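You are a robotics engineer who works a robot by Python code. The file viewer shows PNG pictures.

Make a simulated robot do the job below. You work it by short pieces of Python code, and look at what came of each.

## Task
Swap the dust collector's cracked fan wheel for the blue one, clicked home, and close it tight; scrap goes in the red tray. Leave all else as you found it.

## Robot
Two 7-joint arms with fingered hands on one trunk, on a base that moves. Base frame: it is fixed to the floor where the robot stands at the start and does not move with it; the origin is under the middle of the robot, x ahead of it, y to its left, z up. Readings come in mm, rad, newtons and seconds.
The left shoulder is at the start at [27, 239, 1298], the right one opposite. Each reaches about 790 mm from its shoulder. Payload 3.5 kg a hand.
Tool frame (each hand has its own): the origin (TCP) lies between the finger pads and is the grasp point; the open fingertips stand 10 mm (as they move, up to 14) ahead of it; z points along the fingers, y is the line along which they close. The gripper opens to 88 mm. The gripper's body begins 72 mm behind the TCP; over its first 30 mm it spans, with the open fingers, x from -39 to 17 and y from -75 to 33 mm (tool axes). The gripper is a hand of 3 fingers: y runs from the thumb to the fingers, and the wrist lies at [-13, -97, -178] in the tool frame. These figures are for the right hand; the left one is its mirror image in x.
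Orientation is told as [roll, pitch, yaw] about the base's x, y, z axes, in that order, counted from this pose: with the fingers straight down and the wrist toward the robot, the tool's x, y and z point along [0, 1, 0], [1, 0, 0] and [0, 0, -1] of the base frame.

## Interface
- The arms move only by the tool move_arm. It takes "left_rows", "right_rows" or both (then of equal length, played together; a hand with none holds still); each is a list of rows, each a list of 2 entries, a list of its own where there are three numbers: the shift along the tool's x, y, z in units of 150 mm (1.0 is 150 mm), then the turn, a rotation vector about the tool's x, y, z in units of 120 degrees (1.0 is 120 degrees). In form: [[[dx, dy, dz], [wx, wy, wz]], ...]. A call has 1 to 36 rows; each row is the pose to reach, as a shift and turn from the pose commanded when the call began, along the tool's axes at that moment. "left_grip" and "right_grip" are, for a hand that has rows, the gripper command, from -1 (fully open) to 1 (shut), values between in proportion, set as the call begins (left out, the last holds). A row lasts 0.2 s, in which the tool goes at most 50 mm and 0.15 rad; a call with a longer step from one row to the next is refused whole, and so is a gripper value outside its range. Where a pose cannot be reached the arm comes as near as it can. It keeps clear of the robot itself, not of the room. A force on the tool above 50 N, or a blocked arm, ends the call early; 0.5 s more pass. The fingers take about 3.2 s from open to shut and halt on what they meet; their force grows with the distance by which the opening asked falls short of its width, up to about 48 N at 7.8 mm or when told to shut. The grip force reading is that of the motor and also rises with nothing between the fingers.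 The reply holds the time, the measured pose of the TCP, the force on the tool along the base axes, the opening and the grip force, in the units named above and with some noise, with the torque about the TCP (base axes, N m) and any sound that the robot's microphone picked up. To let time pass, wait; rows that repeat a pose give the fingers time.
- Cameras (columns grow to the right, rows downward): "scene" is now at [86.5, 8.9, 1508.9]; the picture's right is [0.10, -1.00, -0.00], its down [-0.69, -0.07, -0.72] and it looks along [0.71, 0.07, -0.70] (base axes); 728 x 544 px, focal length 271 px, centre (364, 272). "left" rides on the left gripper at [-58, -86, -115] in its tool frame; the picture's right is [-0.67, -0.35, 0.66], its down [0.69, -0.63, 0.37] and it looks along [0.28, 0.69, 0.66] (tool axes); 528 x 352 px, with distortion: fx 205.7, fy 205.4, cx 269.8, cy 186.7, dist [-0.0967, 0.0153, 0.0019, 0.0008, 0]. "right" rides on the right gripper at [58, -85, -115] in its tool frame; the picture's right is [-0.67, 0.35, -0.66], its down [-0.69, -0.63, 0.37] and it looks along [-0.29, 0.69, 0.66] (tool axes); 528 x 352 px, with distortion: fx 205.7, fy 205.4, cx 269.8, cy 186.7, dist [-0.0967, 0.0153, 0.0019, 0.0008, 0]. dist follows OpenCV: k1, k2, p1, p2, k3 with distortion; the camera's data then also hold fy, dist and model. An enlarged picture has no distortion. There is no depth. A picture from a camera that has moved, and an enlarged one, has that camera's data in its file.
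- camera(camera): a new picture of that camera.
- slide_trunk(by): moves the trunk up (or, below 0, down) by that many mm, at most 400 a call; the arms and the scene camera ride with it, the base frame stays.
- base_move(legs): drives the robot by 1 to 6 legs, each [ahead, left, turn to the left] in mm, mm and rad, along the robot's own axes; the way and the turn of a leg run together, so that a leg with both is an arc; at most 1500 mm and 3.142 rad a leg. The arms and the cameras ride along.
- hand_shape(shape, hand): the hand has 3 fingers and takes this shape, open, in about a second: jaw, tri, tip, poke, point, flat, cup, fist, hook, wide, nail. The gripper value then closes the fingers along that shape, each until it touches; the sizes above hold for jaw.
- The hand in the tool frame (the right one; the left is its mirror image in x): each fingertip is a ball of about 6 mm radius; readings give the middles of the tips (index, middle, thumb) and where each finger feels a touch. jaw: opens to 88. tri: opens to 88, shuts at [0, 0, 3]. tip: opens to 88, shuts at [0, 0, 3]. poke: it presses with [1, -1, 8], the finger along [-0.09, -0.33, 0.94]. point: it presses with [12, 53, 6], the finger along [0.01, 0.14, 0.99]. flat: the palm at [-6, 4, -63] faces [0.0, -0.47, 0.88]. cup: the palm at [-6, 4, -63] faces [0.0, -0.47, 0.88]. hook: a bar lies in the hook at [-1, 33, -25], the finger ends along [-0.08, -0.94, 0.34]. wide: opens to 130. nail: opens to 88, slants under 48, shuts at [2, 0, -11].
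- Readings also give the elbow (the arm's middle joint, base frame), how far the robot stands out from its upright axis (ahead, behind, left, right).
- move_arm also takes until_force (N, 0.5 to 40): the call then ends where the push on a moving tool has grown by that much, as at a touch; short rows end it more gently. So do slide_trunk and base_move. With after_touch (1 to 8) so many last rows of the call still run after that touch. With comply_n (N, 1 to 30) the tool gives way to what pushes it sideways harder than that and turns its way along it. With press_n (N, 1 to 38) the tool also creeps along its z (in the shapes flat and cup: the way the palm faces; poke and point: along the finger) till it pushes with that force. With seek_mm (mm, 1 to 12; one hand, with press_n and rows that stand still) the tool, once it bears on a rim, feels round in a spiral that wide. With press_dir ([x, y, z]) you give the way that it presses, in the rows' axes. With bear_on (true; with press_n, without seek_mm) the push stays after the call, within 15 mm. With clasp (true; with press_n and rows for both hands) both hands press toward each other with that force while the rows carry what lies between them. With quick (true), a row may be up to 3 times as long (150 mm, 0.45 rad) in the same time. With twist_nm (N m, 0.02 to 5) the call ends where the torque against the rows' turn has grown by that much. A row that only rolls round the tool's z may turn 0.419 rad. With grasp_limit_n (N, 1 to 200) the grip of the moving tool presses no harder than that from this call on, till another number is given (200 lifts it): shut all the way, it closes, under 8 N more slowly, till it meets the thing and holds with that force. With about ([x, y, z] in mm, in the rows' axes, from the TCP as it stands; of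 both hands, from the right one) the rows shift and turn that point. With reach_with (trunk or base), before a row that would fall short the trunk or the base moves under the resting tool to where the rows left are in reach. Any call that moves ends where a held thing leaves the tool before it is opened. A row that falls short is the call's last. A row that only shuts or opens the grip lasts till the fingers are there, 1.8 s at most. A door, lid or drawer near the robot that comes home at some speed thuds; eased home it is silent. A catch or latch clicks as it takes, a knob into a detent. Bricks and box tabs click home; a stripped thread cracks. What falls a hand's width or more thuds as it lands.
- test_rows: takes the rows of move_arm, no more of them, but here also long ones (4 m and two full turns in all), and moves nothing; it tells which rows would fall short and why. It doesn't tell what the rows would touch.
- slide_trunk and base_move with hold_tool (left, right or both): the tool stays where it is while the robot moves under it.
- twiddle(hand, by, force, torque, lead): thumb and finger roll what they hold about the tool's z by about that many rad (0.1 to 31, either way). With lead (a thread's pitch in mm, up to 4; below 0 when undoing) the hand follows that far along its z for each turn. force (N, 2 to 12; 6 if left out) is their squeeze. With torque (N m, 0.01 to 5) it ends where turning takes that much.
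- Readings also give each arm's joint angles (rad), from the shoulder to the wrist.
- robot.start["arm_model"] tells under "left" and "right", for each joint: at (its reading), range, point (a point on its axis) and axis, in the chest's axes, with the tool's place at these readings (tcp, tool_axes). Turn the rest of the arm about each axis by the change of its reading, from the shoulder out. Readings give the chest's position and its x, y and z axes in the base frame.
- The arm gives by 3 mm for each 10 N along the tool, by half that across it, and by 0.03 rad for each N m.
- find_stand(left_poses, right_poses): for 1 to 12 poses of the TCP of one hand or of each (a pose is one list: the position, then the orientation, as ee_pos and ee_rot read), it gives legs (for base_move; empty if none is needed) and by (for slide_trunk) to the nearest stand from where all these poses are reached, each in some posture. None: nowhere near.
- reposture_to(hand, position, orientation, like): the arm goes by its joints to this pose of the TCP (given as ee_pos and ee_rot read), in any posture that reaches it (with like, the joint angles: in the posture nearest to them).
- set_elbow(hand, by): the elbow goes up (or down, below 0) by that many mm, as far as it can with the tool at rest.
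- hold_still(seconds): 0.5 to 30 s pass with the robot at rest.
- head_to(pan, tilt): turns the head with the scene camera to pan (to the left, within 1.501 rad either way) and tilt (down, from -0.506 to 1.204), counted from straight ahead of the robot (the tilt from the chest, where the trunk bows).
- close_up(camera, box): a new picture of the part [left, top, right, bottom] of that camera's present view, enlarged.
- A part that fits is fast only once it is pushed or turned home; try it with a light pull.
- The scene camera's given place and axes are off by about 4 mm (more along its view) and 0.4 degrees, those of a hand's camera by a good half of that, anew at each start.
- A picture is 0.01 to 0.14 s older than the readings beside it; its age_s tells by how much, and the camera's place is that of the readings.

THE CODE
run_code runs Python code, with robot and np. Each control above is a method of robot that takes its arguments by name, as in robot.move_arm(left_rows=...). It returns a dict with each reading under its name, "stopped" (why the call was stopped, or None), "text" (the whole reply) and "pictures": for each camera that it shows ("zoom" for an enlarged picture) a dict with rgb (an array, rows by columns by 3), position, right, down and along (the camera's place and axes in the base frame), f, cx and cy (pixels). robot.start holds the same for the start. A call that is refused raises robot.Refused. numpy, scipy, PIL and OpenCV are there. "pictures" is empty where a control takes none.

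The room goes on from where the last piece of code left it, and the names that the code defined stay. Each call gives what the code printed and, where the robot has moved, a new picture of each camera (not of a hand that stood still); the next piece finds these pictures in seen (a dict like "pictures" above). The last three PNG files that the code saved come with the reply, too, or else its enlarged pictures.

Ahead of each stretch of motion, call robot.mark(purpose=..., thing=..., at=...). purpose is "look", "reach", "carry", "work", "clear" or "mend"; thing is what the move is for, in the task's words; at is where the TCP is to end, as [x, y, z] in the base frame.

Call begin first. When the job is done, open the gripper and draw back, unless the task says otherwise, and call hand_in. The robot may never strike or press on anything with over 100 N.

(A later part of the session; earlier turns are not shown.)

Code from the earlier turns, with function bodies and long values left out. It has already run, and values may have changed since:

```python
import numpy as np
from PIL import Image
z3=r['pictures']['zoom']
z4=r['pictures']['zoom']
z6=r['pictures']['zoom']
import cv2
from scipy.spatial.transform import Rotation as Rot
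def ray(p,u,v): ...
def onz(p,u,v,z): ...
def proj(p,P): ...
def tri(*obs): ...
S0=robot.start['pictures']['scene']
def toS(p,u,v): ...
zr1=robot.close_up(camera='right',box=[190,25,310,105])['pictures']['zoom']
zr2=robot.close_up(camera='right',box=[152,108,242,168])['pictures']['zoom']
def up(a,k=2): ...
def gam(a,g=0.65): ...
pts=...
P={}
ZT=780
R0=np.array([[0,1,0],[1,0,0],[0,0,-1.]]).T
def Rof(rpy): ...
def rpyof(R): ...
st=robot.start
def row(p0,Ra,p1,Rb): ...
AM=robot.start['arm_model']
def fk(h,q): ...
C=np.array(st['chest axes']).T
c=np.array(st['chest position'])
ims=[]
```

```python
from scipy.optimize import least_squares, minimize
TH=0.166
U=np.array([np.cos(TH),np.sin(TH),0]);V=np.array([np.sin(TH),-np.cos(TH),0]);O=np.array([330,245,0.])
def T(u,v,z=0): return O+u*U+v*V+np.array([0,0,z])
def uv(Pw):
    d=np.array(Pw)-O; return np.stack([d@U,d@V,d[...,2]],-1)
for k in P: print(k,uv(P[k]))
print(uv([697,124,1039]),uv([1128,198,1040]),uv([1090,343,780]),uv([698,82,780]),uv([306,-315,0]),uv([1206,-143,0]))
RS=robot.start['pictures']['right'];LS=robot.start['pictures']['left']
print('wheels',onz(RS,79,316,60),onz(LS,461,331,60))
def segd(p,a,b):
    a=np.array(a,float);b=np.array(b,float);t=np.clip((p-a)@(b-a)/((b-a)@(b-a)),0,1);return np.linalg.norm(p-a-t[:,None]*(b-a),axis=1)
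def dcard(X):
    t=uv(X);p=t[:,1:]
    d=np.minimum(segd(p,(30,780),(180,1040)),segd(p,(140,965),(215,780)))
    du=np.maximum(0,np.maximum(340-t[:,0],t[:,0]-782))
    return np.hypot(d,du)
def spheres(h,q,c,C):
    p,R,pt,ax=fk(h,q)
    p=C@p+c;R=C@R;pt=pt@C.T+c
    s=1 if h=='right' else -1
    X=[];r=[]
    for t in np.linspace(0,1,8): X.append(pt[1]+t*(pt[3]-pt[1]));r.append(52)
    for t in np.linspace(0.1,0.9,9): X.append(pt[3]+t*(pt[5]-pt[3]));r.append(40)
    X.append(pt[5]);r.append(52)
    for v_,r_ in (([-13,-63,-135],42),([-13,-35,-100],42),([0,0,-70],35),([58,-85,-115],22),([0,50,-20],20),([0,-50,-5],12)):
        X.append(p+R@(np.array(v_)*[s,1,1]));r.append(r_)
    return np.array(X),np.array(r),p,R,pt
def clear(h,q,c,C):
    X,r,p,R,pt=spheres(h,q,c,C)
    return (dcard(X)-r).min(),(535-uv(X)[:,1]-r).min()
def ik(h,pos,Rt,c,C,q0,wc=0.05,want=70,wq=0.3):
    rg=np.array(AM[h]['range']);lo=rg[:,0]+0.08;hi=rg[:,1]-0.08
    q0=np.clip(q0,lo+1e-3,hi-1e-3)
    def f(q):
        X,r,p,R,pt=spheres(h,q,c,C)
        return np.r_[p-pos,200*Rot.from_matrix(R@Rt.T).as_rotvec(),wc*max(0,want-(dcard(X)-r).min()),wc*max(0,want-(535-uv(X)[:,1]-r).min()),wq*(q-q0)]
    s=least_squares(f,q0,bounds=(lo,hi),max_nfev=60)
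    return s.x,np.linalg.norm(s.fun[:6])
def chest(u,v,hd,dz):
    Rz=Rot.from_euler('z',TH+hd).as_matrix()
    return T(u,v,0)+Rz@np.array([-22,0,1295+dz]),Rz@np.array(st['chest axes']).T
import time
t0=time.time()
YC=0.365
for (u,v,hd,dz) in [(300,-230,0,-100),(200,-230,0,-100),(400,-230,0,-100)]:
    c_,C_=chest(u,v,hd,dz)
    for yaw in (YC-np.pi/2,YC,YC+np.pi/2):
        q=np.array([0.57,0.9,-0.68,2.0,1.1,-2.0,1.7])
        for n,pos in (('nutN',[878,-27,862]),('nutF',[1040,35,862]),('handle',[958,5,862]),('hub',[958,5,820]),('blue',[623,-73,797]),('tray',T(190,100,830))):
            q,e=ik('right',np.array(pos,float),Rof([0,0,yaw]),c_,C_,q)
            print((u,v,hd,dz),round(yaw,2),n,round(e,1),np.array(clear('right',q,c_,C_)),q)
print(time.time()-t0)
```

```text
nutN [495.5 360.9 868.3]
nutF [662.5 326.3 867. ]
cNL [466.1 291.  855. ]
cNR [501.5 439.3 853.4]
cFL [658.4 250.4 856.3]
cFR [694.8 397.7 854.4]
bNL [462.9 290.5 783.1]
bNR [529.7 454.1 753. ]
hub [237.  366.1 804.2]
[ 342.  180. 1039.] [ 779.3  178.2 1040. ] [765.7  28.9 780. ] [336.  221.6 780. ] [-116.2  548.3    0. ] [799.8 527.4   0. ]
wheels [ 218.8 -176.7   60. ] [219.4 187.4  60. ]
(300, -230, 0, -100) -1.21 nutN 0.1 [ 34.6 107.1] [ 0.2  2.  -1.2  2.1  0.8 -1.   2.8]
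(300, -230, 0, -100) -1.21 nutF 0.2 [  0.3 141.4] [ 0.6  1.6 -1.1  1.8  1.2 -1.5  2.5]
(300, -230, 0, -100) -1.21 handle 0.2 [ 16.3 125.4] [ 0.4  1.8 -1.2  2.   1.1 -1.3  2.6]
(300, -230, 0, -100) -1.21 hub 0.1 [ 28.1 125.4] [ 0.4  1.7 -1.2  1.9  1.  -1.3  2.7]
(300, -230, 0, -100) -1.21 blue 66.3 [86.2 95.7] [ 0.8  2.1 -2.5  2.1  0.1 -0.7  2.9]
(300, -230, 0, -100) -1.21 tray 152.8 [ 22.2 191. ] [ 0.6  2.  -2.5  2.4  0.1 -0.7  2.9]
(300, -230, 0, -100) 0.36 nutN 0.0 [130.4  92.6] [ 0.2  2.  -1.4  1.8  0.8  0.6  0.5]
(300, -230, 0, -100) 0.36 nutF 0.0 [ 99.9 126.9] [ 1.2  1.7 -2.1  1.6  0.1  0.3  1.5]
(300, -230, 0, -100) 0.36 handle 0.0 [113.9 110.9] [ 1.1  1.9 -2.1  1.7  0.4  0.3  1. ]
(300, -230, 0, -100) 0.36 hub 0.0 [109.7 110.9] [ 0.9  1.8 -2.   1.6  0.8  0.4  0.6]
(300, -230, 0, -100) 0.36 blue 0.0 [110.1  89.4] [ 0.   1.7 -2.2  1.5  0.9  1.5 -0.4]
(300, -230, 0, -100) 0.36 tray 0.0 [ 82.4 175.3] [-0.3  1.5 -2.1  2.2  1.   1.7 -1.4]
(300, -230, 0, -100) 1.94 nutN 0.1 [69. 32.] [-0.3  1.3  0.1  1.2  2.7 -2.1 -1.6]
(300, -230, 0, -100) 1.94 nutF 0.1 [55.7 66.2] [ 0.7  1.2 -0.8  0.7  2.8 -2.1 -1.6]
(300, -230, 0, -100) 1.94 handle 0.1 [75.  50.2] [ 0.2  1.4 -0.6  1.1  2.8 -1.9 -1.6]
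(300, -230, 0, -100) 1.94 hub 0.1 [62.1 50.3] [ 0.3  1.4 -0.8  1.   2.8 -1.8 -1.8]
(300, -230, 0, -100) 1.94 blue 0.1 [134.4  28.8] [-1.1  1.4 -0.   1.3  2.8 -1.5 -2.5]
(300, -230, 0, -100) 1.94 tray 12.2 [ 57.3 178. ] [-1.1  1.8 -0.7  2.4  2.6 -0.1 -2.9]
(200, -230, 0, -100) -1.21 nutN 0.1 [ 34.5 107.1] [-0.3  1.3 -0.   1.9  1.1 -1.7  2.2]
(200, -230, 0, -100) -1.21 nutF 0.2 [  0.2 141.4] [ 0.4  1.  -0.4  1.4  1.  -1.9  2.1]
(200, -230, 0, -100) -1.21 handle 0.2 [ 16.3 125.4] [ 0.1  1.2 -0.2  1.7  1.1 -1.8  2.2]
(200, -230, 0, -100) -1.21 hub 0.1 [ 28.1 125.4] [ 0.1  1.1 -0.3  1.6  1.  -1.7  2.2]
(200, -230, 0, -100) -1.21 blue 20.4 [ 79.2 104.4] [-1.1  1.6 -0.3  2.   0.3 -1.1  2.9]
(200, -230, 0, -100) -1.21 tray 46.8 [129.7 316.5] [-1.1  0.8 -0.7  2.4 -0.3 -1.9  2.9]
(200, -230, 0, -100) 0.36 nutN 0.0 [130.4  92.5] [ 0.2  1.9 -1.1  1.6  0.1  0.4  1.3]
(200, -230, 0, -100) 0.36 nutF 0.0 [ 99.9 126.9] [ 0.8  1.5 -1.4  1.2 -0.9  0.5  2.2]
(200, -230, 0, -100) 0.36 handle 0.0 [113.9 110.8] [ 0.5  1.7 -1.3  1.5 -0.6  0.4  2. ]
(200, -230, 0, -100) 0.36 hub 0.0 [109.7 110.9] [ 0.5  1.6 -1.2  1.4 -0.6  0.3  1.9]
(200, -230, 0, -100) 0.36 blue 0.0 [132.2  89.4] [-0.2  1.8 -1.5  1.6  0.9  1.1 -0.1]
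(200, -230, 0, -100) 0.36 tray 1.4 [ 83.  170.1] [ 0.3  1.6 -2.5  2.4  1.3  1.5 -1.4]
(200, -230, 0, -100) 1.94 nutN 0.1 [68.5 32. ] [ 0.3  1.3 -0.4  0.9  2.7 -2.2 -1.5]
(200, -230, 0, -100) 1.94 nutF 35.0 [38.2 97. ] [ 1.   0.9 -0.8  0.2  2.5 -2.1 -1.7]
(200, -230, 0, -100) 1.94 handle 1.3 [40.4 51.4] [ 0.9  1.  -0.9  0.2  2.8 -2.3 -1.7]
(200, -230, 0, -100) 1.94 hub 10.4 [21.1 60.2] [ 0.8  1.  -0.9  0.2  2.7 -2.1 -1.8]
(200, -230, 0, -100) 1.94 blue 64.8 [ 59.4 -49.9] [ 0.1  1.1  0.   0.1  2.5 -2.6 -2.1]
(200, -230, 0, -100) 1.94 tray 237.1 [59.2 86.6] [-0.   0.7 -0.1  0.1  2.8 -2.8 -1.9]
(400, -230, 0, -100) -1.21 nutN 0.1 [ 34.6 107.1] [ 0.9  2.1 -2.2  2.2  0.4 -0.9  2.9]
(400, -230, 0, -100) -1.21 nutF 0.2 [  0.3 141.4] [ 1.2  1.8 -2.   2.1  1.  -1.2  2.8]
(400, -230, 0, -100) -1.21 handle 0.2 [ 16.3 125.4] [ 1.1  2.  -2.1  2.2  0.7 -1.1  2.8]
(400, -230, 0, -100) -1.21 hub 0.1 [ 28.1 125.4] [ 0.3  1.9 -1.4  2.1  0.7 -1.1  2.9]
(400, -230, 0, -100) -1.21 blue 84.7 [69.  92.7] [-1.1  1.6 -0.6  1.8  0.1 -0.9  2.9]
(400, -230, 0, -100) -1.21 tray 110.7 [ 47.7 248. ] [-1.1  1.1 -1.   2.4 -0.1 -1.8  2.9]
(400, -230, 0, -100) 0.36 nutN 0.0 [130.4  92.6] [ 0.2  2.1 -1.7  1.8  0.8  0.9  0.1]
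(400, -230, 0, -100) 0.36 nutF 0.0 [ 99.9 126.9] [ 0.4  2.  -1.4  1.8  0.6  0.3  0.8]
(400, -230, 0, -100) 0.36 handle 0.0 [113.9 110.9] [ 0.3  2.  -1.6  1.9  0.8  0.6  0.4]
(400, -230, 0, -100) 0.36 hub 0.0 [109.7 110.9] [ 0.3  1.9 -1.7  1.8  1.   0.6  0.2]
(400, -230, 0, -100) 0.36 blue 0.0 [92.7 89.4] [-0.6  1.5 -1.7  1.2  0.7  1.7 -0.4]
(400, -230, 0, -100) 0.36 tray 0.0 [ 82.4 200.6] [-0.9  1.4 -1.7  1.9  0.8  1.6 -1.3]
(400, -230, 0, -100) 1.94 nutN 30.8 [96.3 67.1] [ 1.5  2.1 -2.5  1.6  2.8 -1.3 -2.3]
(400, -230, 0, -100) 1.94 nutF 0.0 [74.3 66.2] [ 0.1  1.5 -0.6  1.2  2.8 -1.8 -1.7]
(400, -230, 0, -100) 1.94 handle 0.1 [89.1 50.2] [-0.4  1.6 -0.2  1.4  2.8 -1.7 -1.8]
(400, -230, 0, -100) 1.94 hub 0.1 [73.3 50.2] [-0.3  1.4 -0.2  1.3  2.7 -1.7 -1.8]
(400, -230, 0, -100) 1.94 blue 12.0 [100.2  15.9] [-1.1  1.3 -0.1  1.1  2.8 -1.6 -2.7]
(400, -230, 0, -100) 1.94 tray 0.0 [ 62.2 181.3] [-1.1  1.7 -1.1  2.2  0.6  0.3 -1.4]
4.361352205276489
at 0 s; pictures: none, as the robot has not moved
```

```python
rgR=np.array(AM['right']['range'])
def sim(c_,C_,seq,q,verbose=True,wc=0.05):
    prev=None;worst=[0,999,999,9]
    for n,pos,yaw in seq:
        pos=np.array(pos,float)
        steps=[(pos,yaw)]*2 if prev is None else [(prev[0]+(pos-prev[0])*t,prev[1]+(yaw-prev[1])*t) for t in (0.33,0.66,1)]
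        for p_,y_ in steps:
            q,e=ik('right',p_,Rof([0,0,y_]),c_,C_,q,wc=wc)
        cl=clear('right',q,c_,C_);mg=np.minimum(q-rgR[:,0],rgR[:,1]-q).min()
        worst=[max(worst[0],e),min(worst[1],cl[0]),min(worst[2],cl[1]),min(worst[3],mg)]
        if verbose: print('  ',n,round(e,1),np.array(cl),q,uv(spheres('right',q,c_,C_)[4][3]))
        prev=(pos,yaw)
    return np.round(worst,2)
YH=YC-np.pi/2
seq=[('nutN',[878,-27,862],-0.4),('nutNd',T(520,485,787),-0.4),('nutF',[1040,35,862],-0.4),('nutFd',T(620,470,787),-0.5),('handle',[958,5,862],YH),('grd',T(95,350,790),TH),('fil',[958,5,845],YH),('fild',T(380,370,800),YH),('hub',[958,5,820],-0.5),('tray',T(190,100,810),-0.2),('blue',[623,-73,797],-0.4),('hub',[958,5,820],-0.4)]
for s_ in [(200,-235,0,0),(250,-260,-0.3,0),(290,-270,-0.52,0),(330,-270,-0.7,0),(290,-270,-0.52,-60)]:
    print(s_); print(sim(*chest(*s_),seq,np.array([0.4,1.3,-0.68,1.6,0.8,-1.5,1.7])))
ref={}
for n,b in (('tray',[280,300,380,375]),('br',[520,440,728,544]),('blue',[378,296,440,342])):
    ref[n]=robot.close_up(camera='scene',box=b)['pictures']['zoom']
```

```text
(200, -235, 0, 0)
   nutN 0.0 [ 82.5 129.4] [-0.2  1.5 -0.6  1.6  0.5 -0.5  1.7] [ 213.4  305.4 1251.9]
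   nutNd 0.2 [75.4  3.4] [ 0.5  1.1 -1.6  0.4  0.3  0.4  1.8] [ 325.7  248.  1146.8]
   nutF 0.1 [ 51.3 163.7] [ 1.   1.3 -1.8  1.2  0.8 -0.4  1.8] [ 390.4  257.6 1256.9]
   nutFd 22.8 [43.3 28.2] [ 0.7  0.9 -2.1  0.2  0.3  0.3  2.3] [ 379.6  206.4 1131.5]
   handle 0.2 [ 16.3 125.4] [ 1.3  1.2 -2.5  1.4  1.1 -0.8  2.8] [ 434.5  229.7 1303.2]
   grd 58.2 [195.9 174. ] [-1.   1.3 -0.6  1.5 -1.6 -0.6  2.9] [  50.5  263.7 1264.9]
   fil 0.2 [ 18.4 125.4] [ 0.3  1.1 -0.7  1.4  0.9 -1.4  2.2] [ 295.6  265.3 1159. ]
   fild 0.0 [63.6 96. ] [-0.3  1.3 -0.7  1.7  0.5 -1.1  2.5] [ 181.4  294.7 1211.1]
   hub 0.0 [ 61.6 143.6] [ 0.3  1.3 -0.9  1.3  0.6 -0.6  1.7] [ 283.6  283.  1191.5]
   tray 0.0 [ 95.3 233.2] [-0.8  1.1 -0.9  2.1 -0.8 -1.2  2.5] [  48.8  249.8 1212.9]
   blue 0.0 [152.5 126.1] [-0.9  1.2 -0.3  1.6 -1.1 -0.4  2.9] [  67.6  269.6 1245.9]
   hub 0.0 [ 64.9 147.7] [ 0.4  1.3 -1.2  1.3  0.5 -0.5  1.8] [ 305.2  285.9 1216.5]
[58.2 16.3  3.4  0.1]
(250, -260, -0.3, 0)
   nutN 0.0 [ 82.5 129.4] [ 0.3  1.3 -0.9  1.5  0.8 -0.5  1.1] [ 179.4  265.1 1207.3]
   nutNd 22.7 [45.1 18.1] [ 0.6  0.8 -0.9  0.2  2.3 -0.5 -0.8] [ 317.8  203.5 1131.6]
   nutF 0.1 [ 51.3 163.7] [ 0.8  0.9 -1.3  1.   1.1 -0.6  1. ] [ 336.4  226.9 1186.5]
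   nutFd 49.2 [36.1 45. ] [ 0.8  0.7 -1.5  0.2  2.3 -0.3 -0.3] [ 361.9  180.4 1136.7]
   handle 68.0 [16.7 95.1] [ 1.1  0.5 -2.5  0.1  2.5 -1.   1.4] [ 420.8  132.5 1150.4]
   grd 32.5 [202.9  85.8] [-0.2  0.9  0.1  0.1  2.8 -1.7 -1.7] [  92.4  195.4 1114.6]
   fil 0.2 [ 18.3 125.4] [ 0.5  0.8 -0.7  1.2  0.7 -1.4  2. ] [ 281.1  211.9 1122.9]
   fild 0.0 [60. 96.] [ 0.3  1.3 -1.2  1.5  0.6 -1.   2.4] [ 174.   264.3 1205.9]
   hub 0.0 [ 60.8 143.6] [ 1.   1.1 -1.8  1.2  0.6 -0.4  1.9] [ 320.3  247.5 1221.4]
   tray 0.0 [ 95.3 231.3] [-0.   1.4 -1.8  2.1 -0.6 -1.3  2.7] [ 100.4  251.7 1216.1]
   blue 0.0 [152.5 126.2] [-0.6  1.3 -0.4  1.4 -1.4 -0.1  2.9] [  33.   220.6 1218.4]
   hub 0.0 [ 64.9 147.7] [ 1.   1.1 -2.   1.1  0.4 -0.3  2. ] [ 329.6  245.8 1229.4]
[68.  16.7 18.1  0.1]
(290, -270, -0.52, 0)
   nutN 0.0 [ 76.7 129.4] [ 0.5  1.1 -0.8  1.3  1.  -0.6  0.7] [ 168.5  225.1 1170.9]
   nutNd 42.5 [38.6 31.6] [ 0.8  0.7 -1.5  0.2  2.8 -0.4 -0.9] [ 310.2  180.4 1136.2]
   nutF 0.1 [ 49.8 163.7] [ 1.3  0.6 -2.4  0.8  2.1 -0.1  0.5] [ 400.8  170.8 1237. ]
   nutFd 69.5 [26.  58.6] [ 0.9  0.6 -1.6  0.2  2.3 -0.2 -0.3] [ 351.7  158.5 1140.8]
   handle 51.6 [ 21.1 100.8] [ 1.   0.3  0.2  0.1 -0.2 -1.   1.3] [ 412.9  124.7 1173.4]
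   grd 20.5 [206.7  97.8] [ 0.   1.   0.   0.1  2.6 -1.6 -1.7] [  93.6  177.5 1121. ]
   fil 0.2 [ 18.3 125.4] [ 0.8  0.8 -1.2  1.1  0.9 -1.2  2. ] [ 298.9  199.3 1157.3]
   fild 0.0 [55.2 96. ] [ 0.6  1.2 -1.5  1.4  0.6 -0.9  2.3] [ 172.6  237.9 1201.7]
   hub 0.0 [ 51.  143.6] [ 1.1  0.8 -2.   1.   0.7 -0.3  1.7] [ 326.   214.5 1216.9]
   tray 0.0 [ 95.3 268.4] [ 0.2  1.5 -1.8  2.1 -0.8 -1.   2.6] [  55.   214.6 1237. ]
   blue 0.0 [152.5 126.1] [-0.2  1.3 -0.6  1.3 -1.   0.1  2.3] [  22.6  181.6 1192.7]
   hub 0.0 [ 56.6 147.7] [ 1.2  0.8 -2.1  1.   0.5 -0.1  1.9] [ 332.8  212.7 1221.4]
[69.5 18.4 31.6  0.1]
(330, -270, -0.7, 0)
   nutN 0.0 [ 70.  129.4] [ 0.7  1.  -1.1  1.3  1.1 -0.6  0.6] [ 178.1  206.3 1173.2]
   nutNd 55.4 [31.5 40.8] [ 0.9  0.6 -1.3  0.2  2.4 -0.4 -0.8] [ 309.7  163.3 1138.8]
   nutF 0.1 [ 43.4 163.7] [ 1.3  0.4 -2.2  0.6  2.3 -0.2  0.3] [ 389.   155.  1215.4]
   nutFd 81.3 [19.6 67.3] [ 1.   0.4 -1.6  0.2  2.2 -0.2 -0.3] [ 350.3  142.7 1143.2]
   handle 43.5 [ 18.8 103.4] [ 1.1  0.2  0.2  0.1 -0.3 -1.   1.3] [ 407.9  114.1 1175. ]
   grd 8.3 [205.3 111.1] [ 0.2  0.9  0.   0.1  2.3 -1.6 -1.7] [  98.9  162.2 1128.1]
   fil 36.8 [  5.4 106.8] [ 1.   0.2  0.2  0.1 -0.3 -0.9  1.3] [ 403.9  111.7 1166. ]
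   fild 84.5 [17.7 40.1] [ 0.8  0.5  0.3  0.1  0.1 -0.7  0.6] [ 303.6  160.6 1131.4]
   hub 30.5 [ 16.7 126.1] [ 0.9  0.3  0.3  0.1  0.5 -0.6 -0.3] [ 366.5  137.3 1152.5]
   tray 172.1 [147.8 290.7] [-0.   0.6  0.1  0.1  2.8 -1.9 -1.7] [  87.1   70.2 1049.6]
   blue 62.2 [138.8  83.3] [ 0.4  0.8  0.   0.1  2.1 -1.2 -1.3] [ 166.6  173.2 1119.2]
   hub 27.3 [ 19.6 132.1] [ 0.9  0.3  0.3  0.1  0.6 -0.7 -0.5] [ 362.4  140.7 1152.7]
[172.1   5.4  40.1   0.1]
(290, -270, -0.52, -60)
   nutN 0.0 [ 75.9 129.4] [ 0.4  1.2 -0.7  1.5  1.1 -0.8  0.8] [ 149.2  232.3 1134.1]
   nutNd 16.4 [16.2 14.3] [ 0.8  0.7 -0.9  0.2  2.1 -0.6 -0.6] [ 314.7  194.7 1101.5]
   nutF 0.1 [ 51.3 163.7] [ 1.5  0.7 -2.5  1.   1.7 -0.1  1.1] [ 399.1  184.  1242.4]
   nutFd 42.5 [10.1 41.8] [ 1.   0.6 -1.6  0.2  2.3 -0.4 -0.2] [ 359.   170.5 1105.2]
   handle 71.1 [21.4 91.4] [ 1.1  0.3  0.2  0.1 -0.1 -1.2  1.3] [ 424.5  132.7 1147.2]
   grd 43.4 [196.3  70.8] [ 0.   1.   0.   0.1  2.7 -1.8 -1.6] [  87.2  191.3 1084.8]
   fil 0.2 [ 18.3 125.4] [ 0.8  0.9 -1.   1.3  0.9 -1.4  2. ] [ 277.3  215.5 1113.4]
   fild 0.0 [59.1 96. ] [ 0.6  1.4 -1.3  1.6  0.7 -1.   2.2] [ 141.8  243.  1174.6]
   hub 0.0 [ 56.1 143.6] [ 1.2  1.  -2.   1.2  0.8 -0.4  1.6] [ 303.   235.4 1203.7]
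   tray 0.0 [ 95.3 263.4] [ 0.3  1.7 -1.9  2.3 -0.8 -1.   2.5] [  52.1  219.6 1233.7]
   blue 0.0 [152.5 126.1] [-0.3  1.5 -0.6  1.6 -1.1  0.   2.5] [  17.3  197.  1198.8]
   hub 0.0 [ 61.5 147.7] [ 1.3  1.  -2.2  1.2  0.6 -0.2  1.8] [ 321.8  230.  1219.4]
[71.  10.1 14.3  0.1]
at 0 s; pictures: 041_zoom.png, 042_zoom.png, 043_zoom.png
```

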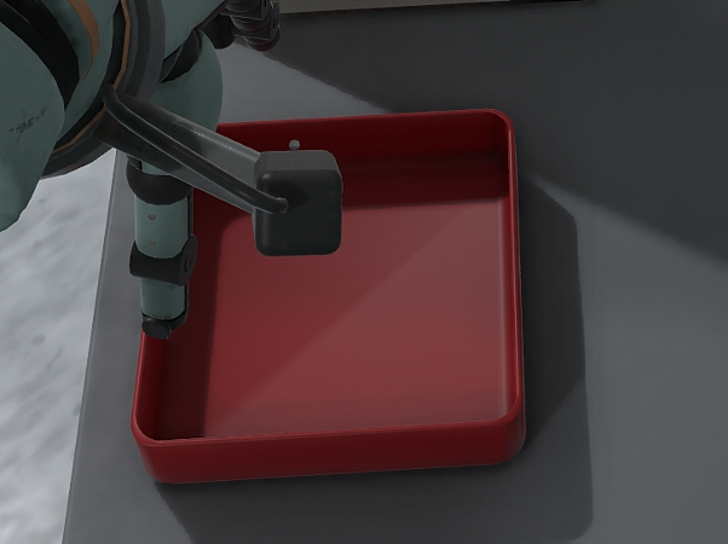

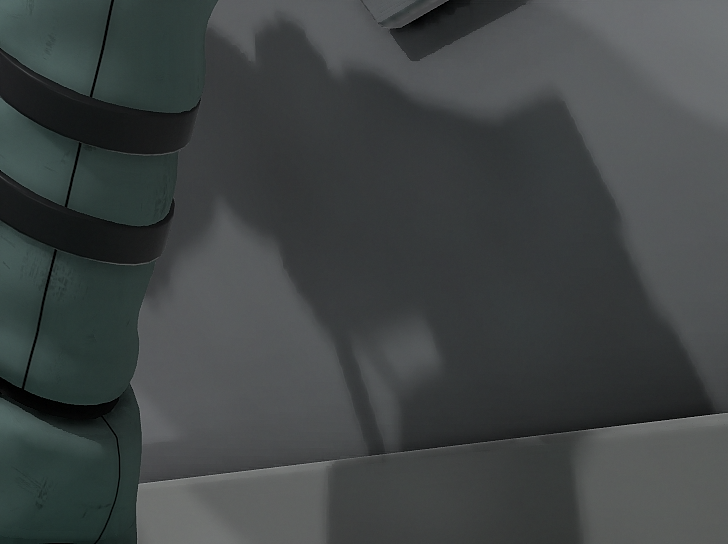

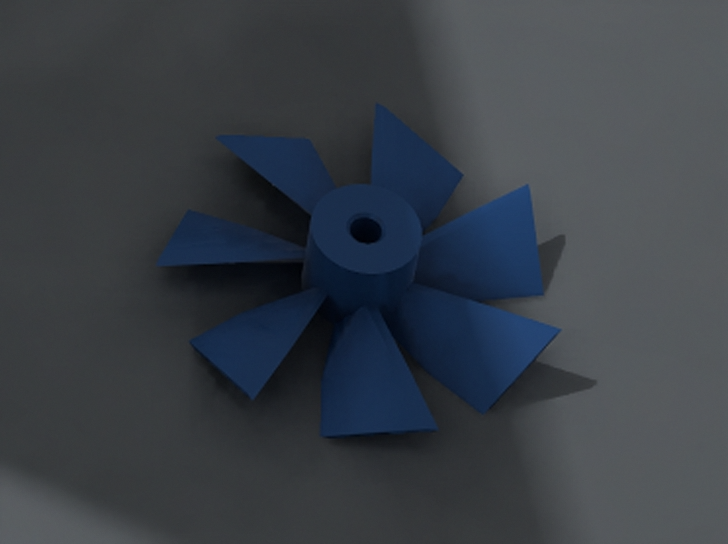

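```python
def ik(h,pos,Rt,c,C,q0,wc=0.05,want=70,wq=0.3,ez=None,we=0.01):
    rg=np.array(AM[h]['range']);lo=rg[:,0]+0.08;hi=rg[:,1]-0.08
    q0=np.clip(q0,lo+1e-3,hi-1e-3)
    def f(q):
        X,r,p,R,pt=spheres(h,q,c,C)
        return np.r_[p-pos,200*Rot.from_matrix(R@Rt.T).as_rotvec(),wc*max(0,want-(dcard(X)-r).min()),wc*max(0,want-(535-uv(X)[:,1]-r).min()),wq*(q-q0),0 if ez is None else we*(pt[3][2]-ez)]
    s=least_squares(f,q0,bounds=(lo,hi),max_nfev=80)
    return s.x,np.linalg.norm(s.fun[:6])
seq=[('nutN',[878,-27,862],-0.4),('nutNd',T(300,258,787),-0.4),('nutF',[1040,35,862],-0.4),('nutF2',[1040,35,862],0.2),('nutFd',T(245,255,787),-0.5),('handle',[958,5,862],YH),('handleup',[958,5,930],YH),('grd',T(95,350,790),TH),('fil',[958,5,845],YH),('fild',T(375,400,800),YH),('hub',[958,5,820],-0.5),('tray',T(190,100,810),-0.5),('trayup',T(190,100,880),-0.5),('blue',[623,-73,797],-0.5),('hub',[958,5,820],-0.5)]
for s_ in [(220,-250,-0.166,-120),(250,-260,-0.3,-120),(280,-270,-0.5,-120)]:
    c_,C_=chest(*s_)
    q,e=ik('right',np.array([878,-27,862.]),Rof([0,0,-0.4]),c_,C_,np.array([0.4,1.3,-0.68,1.6,0.8,-1.5,1.7]),ez=1110,we=0.05)
    print(s_); print(sim(c_,C_,seq,q,wc=0.0))
```

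```text
(220, -250, -0.166, -120)
   nutN 0.0 [ 82.5 129.4] [-0.3  1.4 -0.   1.8  1.1 -1.   1. ] [ 131.1  278.6 1110.1]
   nutNd 0.0 [ 44.6 230.2] [-1.   0.9  0.3  2.2  0.6 -0.7  0.9] [ -42.8  165.8 1088.6]
   nutF 0.0 [  9.1 163.8] [ 0.4  0.9 -0.2  1.4  1.  -1.3  0.9] [ 294.8  233.2 1019.1]
   nutF2 0.0 [  5.4 142.6] [ 0.5  0.9 -0.1  1.2  1.5 -1.3 -0. ] [ 301.5  236.6 1028.5]
   nutFd 0.0 [ 74.1 229.1] [-1.   0.4  0.5  2.2  0.9 -1.   0.4] [ -66.4   37.5 1017. ]
   handle 0.0 [-37.6 125.5] [ 0.4  0.4  0.4  1.6  0.4 -2.   1.4] [314.4 123.6 928.1]
   handleup 0.0 [-49.  125.5] [ 0.5  0.4  0.5  1.7  0.4 -2.2  1.4] [348.4 121.4 944.6]
   grd 0.0 [217.8 120.3] [-0.5  0.3  1.4  1.5  2.  -2.1 -0.7] [ 19.2  77.3 942.3]
   fil 0.0 [-36.7 125.5] [ 0.6  0.1  0.8  1.6 -0.1 -1.7  1. ] [368.2  45.1 927.9]
   fild 0.0 [14.8 66. ] [ 0.1  0.1  1.   1.8  0.3 -1.6  0.7] [240.1  56.8 883.1]
   hub 0.0 [-37.9 143.6] [ 0.4  0.2  0.7  1.6  0.5 -1.6  0.3] [311.   88.4 911. ]
   tray 29.7 [114.8 247.5] [-1.1  1.4 -0.7  2.4 -0.7 -1.3  2.7] [  10.7  235.5 1176.6]
   trayup 75.6 [124.2 234.8] [-1.1  1.5 -0.9  2.4 -0.9 -1.5  2.9] [  31.4  248.2 1196.4]
   blue 19.8 [127.2 125.5] [ 1.1  2.  -2.5  2.  -0.7 -0.6  2.9] [ 130.7  268.8 1269.1]
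   hub 0.0 [ 61.6 143.6] [ 1.6  1.3 -2.5  1.6  0.5 -0.4  2.3] [ 343.3  259.3 1239.4]
[ 75.6 -49.   66.    0.1]
(250, -260, -0.3, -120)
   nutN 0.0 [ 82.5 129.4] [ 0.   1.4 -0.2  1.7  1.2 -0.9  0.9] [ 133.5  264.3 1110.1]
   nutNd 0.0 [ 44.6 230.2] [-0.9  1.1  0.2  2.1  0.6 -0.7  1. ] [ -35.5  164.8 1102.2]
   nutF 0.0 [  5.3 163.8] [ 0.6  0.9 -0.3  1.3  1.  -1.3  0.8] [ 296.7  221.7 1025.1]
   nutF2 0.0 [ -1.5 142.6] [ 0.6  0.9 -0.2  1.1  1.5 -1.2 -0.1] [ 306.9  223.2 1034.1]
   nutFd 0.0 [ 74.1 229.1] [-0.9  0.5  0.5  2.2  1.  -1.   0.4] [ -64.3   34.6 1017.1]
   handle 0.0 [-36.  125.5] [ 0.4  0.4  0.3  1.5  0.4 -2.   1.4] [311.5 122.8 935.3]
   handleup 0.0 [-46.2 125.5] [ 0.5  0.4  0.4  1.6  0.5 -2.2  1.4] [342.8 122.1 951.1]
   grd 0.0 [219.1 120.3] [-0.5  0.5  1.3  1.4  2.  -2.1 -0.8] [ 21.8  77.2 946.1]
   fil 0.0 [-37.  125.5] [ 0.6  0.1  0.7  1.5 -0.  -1.7  1. ] [365.2  46.3 931.1]
   fild 0.0 [16.6 66. ] [ 0.2  0.2  0.9  1.8  0.3 -1.6  0.7] [236.9  56.8 886.6]
   hub 0.0 [-39.1 143.6] [ 0.4  0.2  0.6  1.5  0.6 -1.6  0.3] [308.9  88.  916.4]
   tray 25.4 [112.3 269.4] [-1.1  1.5 -0.6  2.4 -0.7 -1.2  2.6] [   3.3  213.6 1194.9]
   trayup 71.4 [118.6 252.2] [-1.1  1.7 -0.8  2.4 -0.9 -1.4  2.9] [  34.3  230.8 1219.9]
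   blue 14.2 [130.7 125. ] [ 1.2  2.  -2.5  1.9 -0.8 -0.5  2.9] [ 110.2  252.2 1259.7]
   hub 0.0 [ 61.6 143.6] [ 1.6  1.2 -2.5  1.5  0.5 -0.4  2.2] [ 341.7  247.1 1236.5]
[ 71.4 -46.2  66.    0.1]
(280, -270, -0.5, -120)
   nutN 0.0 [ 78.2 129.4] [ 0.5  1.3 -0.7  1.6  1.2 -0.9  0.8] [ 138.2  244.1 1110. ]
   nutNd 0.0 [ 44.6 230.2] [-0.6  1.4 -0.2  2.1  0.5 -0.6  1.2] [ -15.6  179.  1136.9]
   nutF 0.0 [ -5.  163.8] [ 0.8  0.8 -0.6  1.1  1.1 -1.2  0.8] [ 300.8  204.4 1048.9]
   nutF2 0.0 [-19.9 142.6] [ 0.9  0.7 -0.5  0.9  1.6 -1.2 -0.2] [ 319.5  199.1 1055.6]
   nutFd 0.0 [ 74.1 229.1] [-0.8  1.   0.2  2.1  0.9 -0.7  0.6] [ -76.4   82.4 1070.4]
   handle 0.0 [-20.3 125.5] [ 0.6  0.5 -0.1  1.4  0.6 -1.9  1.6] [286.3 151.6 971.1]
   handleup 0.0 [-30.2 125.5] [ 0.7  0.5 -0.   1.5  0.7 -2.1  1.6] [305.7 155.  984.7]
   grd 0.0 [219.1 120.3] [-0.4  0.6  1.   1.3  2.  -2.  -0.8] [  0.2  75.4 964.6]
   fil 0.0 [-36.8 125.5] [ 0.6  0.1  0.4  1.4  0.1 -1.7  1.1] [341.5  65.4 942.1]
   fild 0.0 [35.4 66. ] [ 0.2  0.3  0.6  1.7  0.4 -1.6  0.8] [203.   69.9 898.1]
   hub 0.0 [-27.3 143.6] [ 0.5  0.3  0.3  1.4  0.6 -1.5  0.4] [286.9 103.7 934.6]
   tray 19.2 [108.7 377.1] [-1.1  0.1  0.4  2.4  1.1 -1.  -0.1] [ -60.9 -175.7 1019.6]
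   trayup 59.3 [110.3 357.8] [-1.1  0.2  0.7  2.4  1.6 -1.2 -0.2] [ -81.7 -146.9 1032.4]
   blue 0.0 [142.7 122.1] [-0.6  1.   0.3  1.7  1.3 -0.8  0.2] [ -42.5  113.4 1045.8]
   hub 0.0 [ 19.5 143.6] [ 0.5  0.7 -0.2  1.4  0.9 -1.3  0.7] [235.2 171.7 973.7]
[ 59.3 -36.8  66.    0.1]
at 0 s; pictures: none, as the robot has not moved
```

```python
robot.mark(purpose='look',thing='floor on the way to the dust collector',at=[float(x) for x in st['right_ee_pos']])
st=robot.head_to(pan=1.1,tilt=0.95)
print(st['text'])
```

```text
time: 1.7
left_ee_pos: [416.3, 166.1, 1025.9]
left_ee_rot: [-0.002, 0.003, 0.0]
left_contact_force: [0.4, 0.0, -0.7]
left_wrist_torque: [0.01, 0.03, -0.02]
left_finger_gap: 87.7
left_gripper_force: 0.1
left_shape: jaw
left_fingertips: [[-4.3, 49.1, 2.0], [7.8, 50.5, 2.8], [-0.8, -49.5, 1.6]]
left_joint angles: [0.569, 0.775, -0.679, 2.224, 1.11, -1.998, 1.71]
left_elbow: [192.2, 423.0, 1121.0]
right_ee_pos: [384.0, -192.1, 1036.8]
right_ee_rot: [-0.001, 0.001, 0.001]
right_contact_force: [0.1, -0.1, -0.2]
right_wrist_torque: [0.01, 0.01, -0.04]
right_finger_gap: 87.7
right_gripper_force: 0.2
right_shape: jaw
right_fingertips: [[5.2, 49.4, 2.6], [-8.9, 49.9, 2.9], [0.4, -49.8, 1.4]]
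right_joint angles: [0.18, -0.162, -0.007, 2.349, 0.684, -2.339, 0.789]
right_elbow: [90.8, -187.1, 1004.0]
trunk travel left (down, up): [-369.0, 85.0]
robot x, y, heading: [-1.4, -0.1, 0.002]
stands out: [481.0, 230.0, 496.0, 303.0]
chest position: [-23.1, 0.5, 1295.0]
chest axes: [[0.9998, 0.0, -0.0223], [0.0, 1.0, -0.0006], [0.0223, 0.0006, 0.9998]]
head pan, tilt: [1.1, 0.949]
at 2 s; pictures: scene
```

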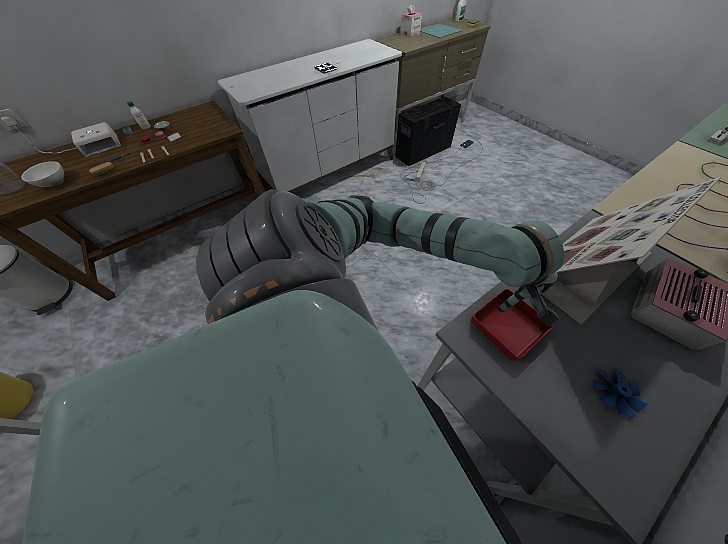

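```python
def leg(a,b):
    th=b[2]-a[2];c0,s0=np.cos(a[2]),np.sin(a[2])
    d=np.array([[c0,s0],[-s0,c0]])@(np.array(b[:2])-np.array(a[:2]))
    if abs(th)>1e-4: d=np.linalg.solve(np.array([[np.sin(th),np.cos(th)-1],[1-np.cos(th),np.sin(th)]])/th,d)
    return [float(d[0]),float(d[1]),float(th)]
a=st['robot x, y, heading'];b=[*T(-255,-245)[:2],a[2]];g=[*T(250,-245)[:2],TH-0.3]
legs=[leg(a,b),leg(b,g)];print(legs)
endp=np.array([g[0],g[1],0])+Rot.from_euler('z',g[2]).apply(st['right_ee_pos'])
robot.mark(purpose='reach',thing='dust collector',at=[float(x) for x in endp])
st=robot.base_move(legs=legs)
print(st['stopped'],g)
st=robot.head_to(pan=-0.85,tilt=0.85)
print(st['text'])
```

```text
[[40.31096917603245, 444.5165414583207, 0.0], [491.8492531269932, 116.20135333878066, -0.13599999999999998]]
None [np.float64(536.0799290298589), np.float64(527.9418011730475), -0.13399999999999998]
time: 10.3
left_ee_pos: [977.2, 639.4, 1026.1]
left_ee_rot: [-0.001, 0.002, -0.132]
left_contact_force: [0.3, 0.2, -0.1]
left_wrist_torque: [-0.01, 0.01, 0.01]
left_finger_gap: 87.7
left_gripper_force: 0.2
left_shape: jaw
left_fingertips: [[-4.3, 49.1, 2.0], [7.8, 50.5, 2.8], [-0.8, -49.5, 1.6]]
left_joint angles: [0.571, 0.775, -0.679, 2.224, 1.112, -2.002, 1.712]
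left_elbow: [785.9, 923.9, 1119.6]
right_ee_pos: [896.4, 288.9, 1036.5]
right_ee_rot: [-0.003, 0.001, -0.133]
right_contact_force: [0.0, 0.9, -0.4]
right_wrist_torque: [-0.01, 0.0, -0.01]
right_finger_gap: 87.7
right_gripper_force: 0.1
right_shape: jaw
right_fingertips: [[5.2, 49.4, 2.6], [-8.9, 49.9, 2.9], [0.4, -49.8, 1.4]]
right_joint angles: [0.183, -0.124, -0.028, 2.351, 0.723, -2.358, 0.846]
right_elbow: [607.0, 321.2, 1007.2]
trunk travel left (down, up): [-369.0, 86.0]
robot x, y, heading: [540.0, 530.0, -0.131]
stands out: [481.0, 253.0, 496.0, 302.0]
chest position: [521.0, 532.7, 1293.6]
chest axes: [[0.9909, -0.1328, -0.0225], [0.1328, 0.9911, -0.0005], [0.0223, -0.0025, 0.9997]]
head pan, tilt: [-0.848, 0.852]
at 10 s; pictures: scene, right, left
```

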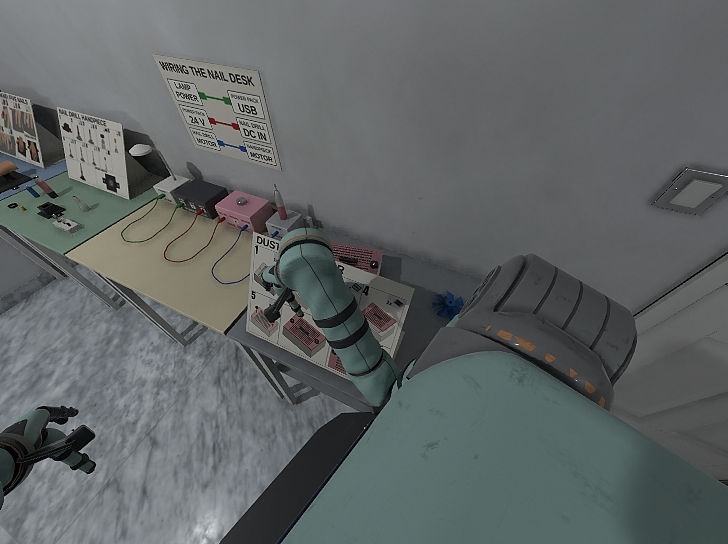

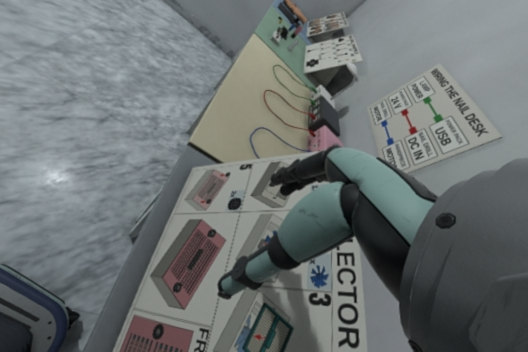

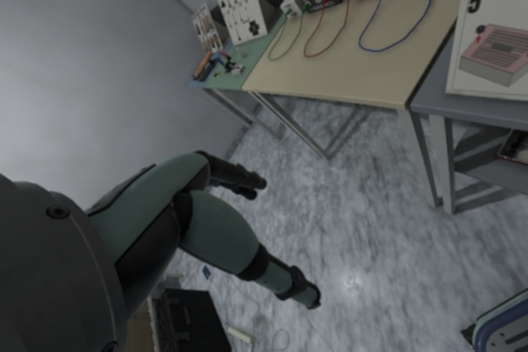

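```python
S1=seen['scene'];R1=seen['right'];L1=seen['left']
c1=robot.close_up(camera='scene',box=[315,235,425,318])['pictures']['zoom']
c2=robot.close_up(camera='scene',box=[215,205,325,288])['pictures']['zoom']
c3=robot.close_up(camera='right',box=[200,272,320,352])['pictures']['zoom']
Image.fromarray(gam(c1['rgb'])).save('a.png');Image.fromarray(gam(c2['rgb'])).save('b.png');Image.fromarray(gam(up(c3['rgb']))).save('c.png')
```

```text
at 10 s; pictures: a.png, b.png, c.png
```

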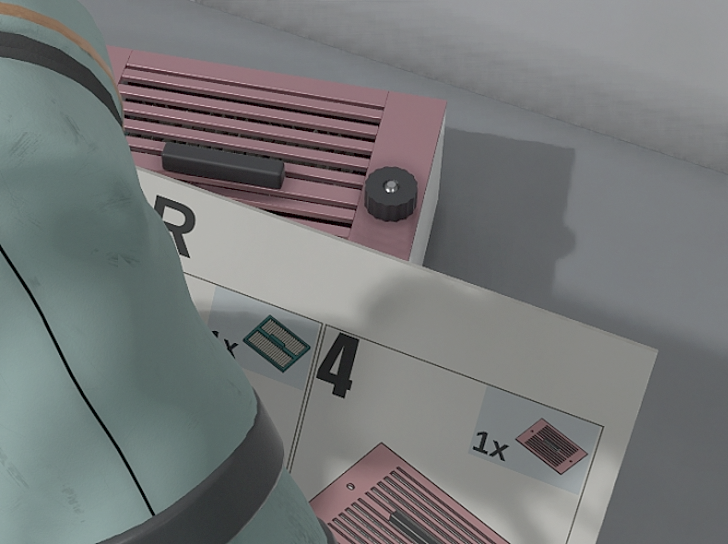

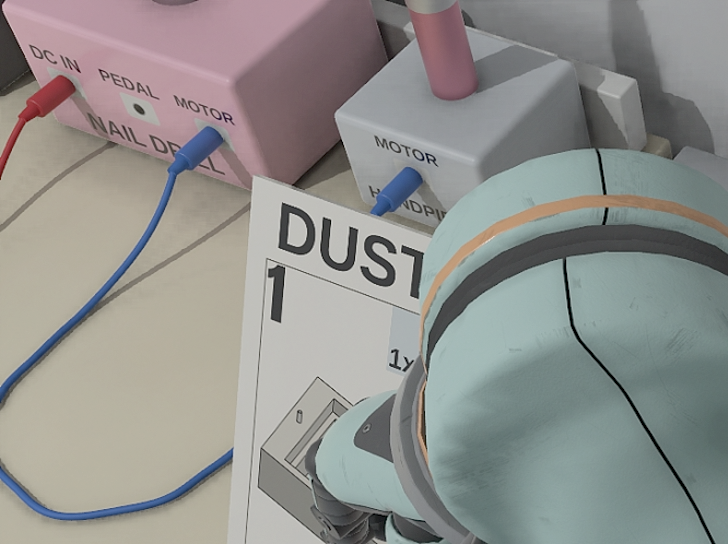

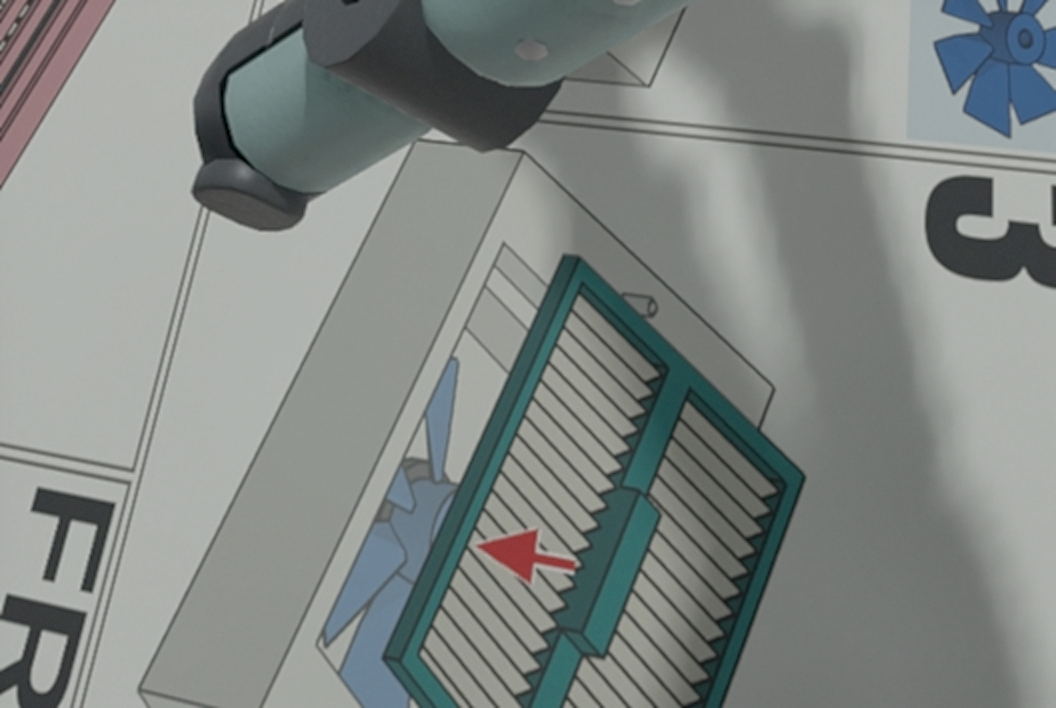

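```python
OBS=[]
def add(cam,p,d,k=1):
    for n,(u,v) in d.items(): OBS.append((cam,p,n,(u+0.5)/k-0.5,(v+0.5)/k-0.5))
for n,o in pts.items():
    for p,u,v in o:
        cam='scene' if p['rgb'].shape[1]==728 else ('right' if (p is zr1 or p is zr2) else 'left')
        OBS.append((cam,p,n,u,v))
add('scene',z4,{'cardN':(439,294)})
add('left',z6,{'cardN':(254,68),'cardF':(165,40)})
add('scene',z3,{'cardF':(286,30)})
add('scene',c1,{'cardN':(657,351),'nutN':(391,186),'cNR':(448,100)})
add('scene',c2,{'cardF':(253,177)})
CAMS=['scene','left','right'];CAL={k:np.zeros(6) for k in CAMS}
def cal(p,cam='right',x=None):
    x=CAL[cam] if x is None else x
    M=np.stack([p['right'],p['down'],p['along']],1);u_,_,vt=np.linalg.svd(M);M=u_@vt
    M2=M@Rot.from_rotvec(x[3:]/1000).as_matrix()
    q=dict(p);q.update(position=p['position']+M@x[:3],right=M2[:,0],down=M2[:,1],along=M2[:,2]);return q
def ba(show=True,extra=None):
    names=sorted({o[2] for o in OBS if sum(x[2]==o[2] for x in OBS)>=2})
    X0=[tri(*[(o[1],o[3],o[4]) for o in OBS if o[2]==n])[0] for n in names]
    pre=[]
    for cam,p,n,u,v in OBS:
        if n not in names: continue
        M=np.stack([p['right'],p['down'],p['along']],1);o,d=ray(p,u,v)
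        pre.append((CAMS.index(cam),names.index(n),o,M,np.linalg.solve(M,d)))
    sig=np.r_[[3,3,5,5,5,5],[2,2,3,3,3,3],[2,2,3,3,3,3]]
    def f(x,raw=False):
        r=[];Rs=[Rot.from_rotvec(x[6*i+3:6*i+6]/1000).as_matrix() for i in range(3)]
        for ci,ni,o,M,dc in pre:
            o2=o+M@x[6*ci:6*ci+3];d=M@Rs[ci]@dc;d/=np.linalg.norm(d);w=x[18+3*ni:21+3*ni]-o2
            e=w-d*(d@w);r.append(e if raw else e/(0.15+np.linalg.norm(w)*0.0012))
        if raw: return np.array(r)
        ex=extra({n:x[18+3*i:21+3*i] for i,n in enumerate(names)}) if extra else []
        return np.r_[np.ravel(r),x[:18]/sig,ex]
    s=least_squares(f,np.r_[np.zeros(18),np.ravel(X0)])
    sd=np.sqrt(np.diag(np.linalg.inv(s.jac.T@s.jac)))
    for i,k in enumerate(CAMS): CAL[k]=s.x[6*i:6*i+6]
    e=np.linalg.norm(f(s.x,True),axis=1)
    for i,n in enumerate(names):
        P[n]=s.x[18+3*i:21+3*i]
        if show: print(n,P[n],'sd',sd[18+3*i:21+3*i],'res',np.array([e[j] for j in range(len(pre)) if pre[j][1]==i]))
    print(CAL,sd[12:18])
ba()
print(uv(P['cardN']),uv(P['cardF']),uv(P['nutN']),uv(P['nutF']),np.linalg.norm(P['nutF']-P['nutN']))
def pose(h='right'): return np.array(st[h+'_ee_pos']),Rof(st[h+'_ee_rot'])
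def chestnow(): return np.array(st['chest position']),np.array(st['chest axes']).T
p0,Ra=pose()
r=robot.test_rows(right_rows=[row(p0,Ra,p,Rof([0,0,y])) for p,y in [(T(540,110,1085),-0.2),(T(520,260,1090),-0.3),(T(497,358,1020),-0.4),(T(497,358,862),-0.4)]])
print(r['text'],r.keys())
```

```text
bNL [832.5  34.4 783.5] sd [3.5 1.3 3.4] res [0.6 0.6 0.4]
bNR [ 889.4 -104.7  781.6] sd [6.1 2.3 5. ] res [0.4 0.2]
cFL [1018.3  105.8  856.5] sd [5.  1.6 3.3] res [0.4 0.4 0.4]
cFR [1073.4  -32.8  857. ] sd [5.4 1.5 3.4] res [1.3 0.3 0.9]
cNL [833.8  34.1 856.3] sd [3.2 1.3 2.9] res [1.  0.1 0.4]
cNR [ 887.  -104.7  858.3] sd [1.7 1.2 2.4] res [0.6 0.4 0.3 0.8]
cardF [1099.5  191.1 1047. ] sd [2.7 1.7 2.5] res [0.2 0.5 0.1]
cardN [ 685.3  120.6 1045.7] sd [1.3 1.2 1.9] res [1.1 0.1 0.5]
hub [620.4 -76.6 807.1] sd [2.2 1.2 3. ] res [0.7 0.3 0.2]
nutF [1032.    31.7  868.7] sd [4.9 1.5 3.2] res [0.6 0.3 0.3]
nutN [873.5 -29.6 870.2] sd [1.5 1.2 2.3] res [0.3 0.4 0.3 0.5]
{'scene': array([-0.5,  1.7, -0. , -0.3, -5.7,  2.6]), 'left': array([ 0.8, -2.5, -1.4,  3.5,  1.7,  0.7]), 'right': array([ 0.3,  2.4,  0.1, -2. ,  1. , -1.1])} [1.6 1.6 2.3 2.4 2.5 2.6]
[ 329.9  181.4 1045.7] [ 750.   180.4 1047. ] [490.7 360.6 870.2] [657.1 326.4 868.7] 169.90541076489828
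every row is in reach
right fingertips at the last pose, as now bent (base frame): [[926.0, -40.0, 861.0], [921.0, -54.0, 860.0], [833.0, -6.0, 862.0]] dict_keys(['stopped', 'text', 'every row is in reach', 'right fingertips at the last pose, as now bent (base frame)', 'pictures'])
at 10 s; pictures: scene
```

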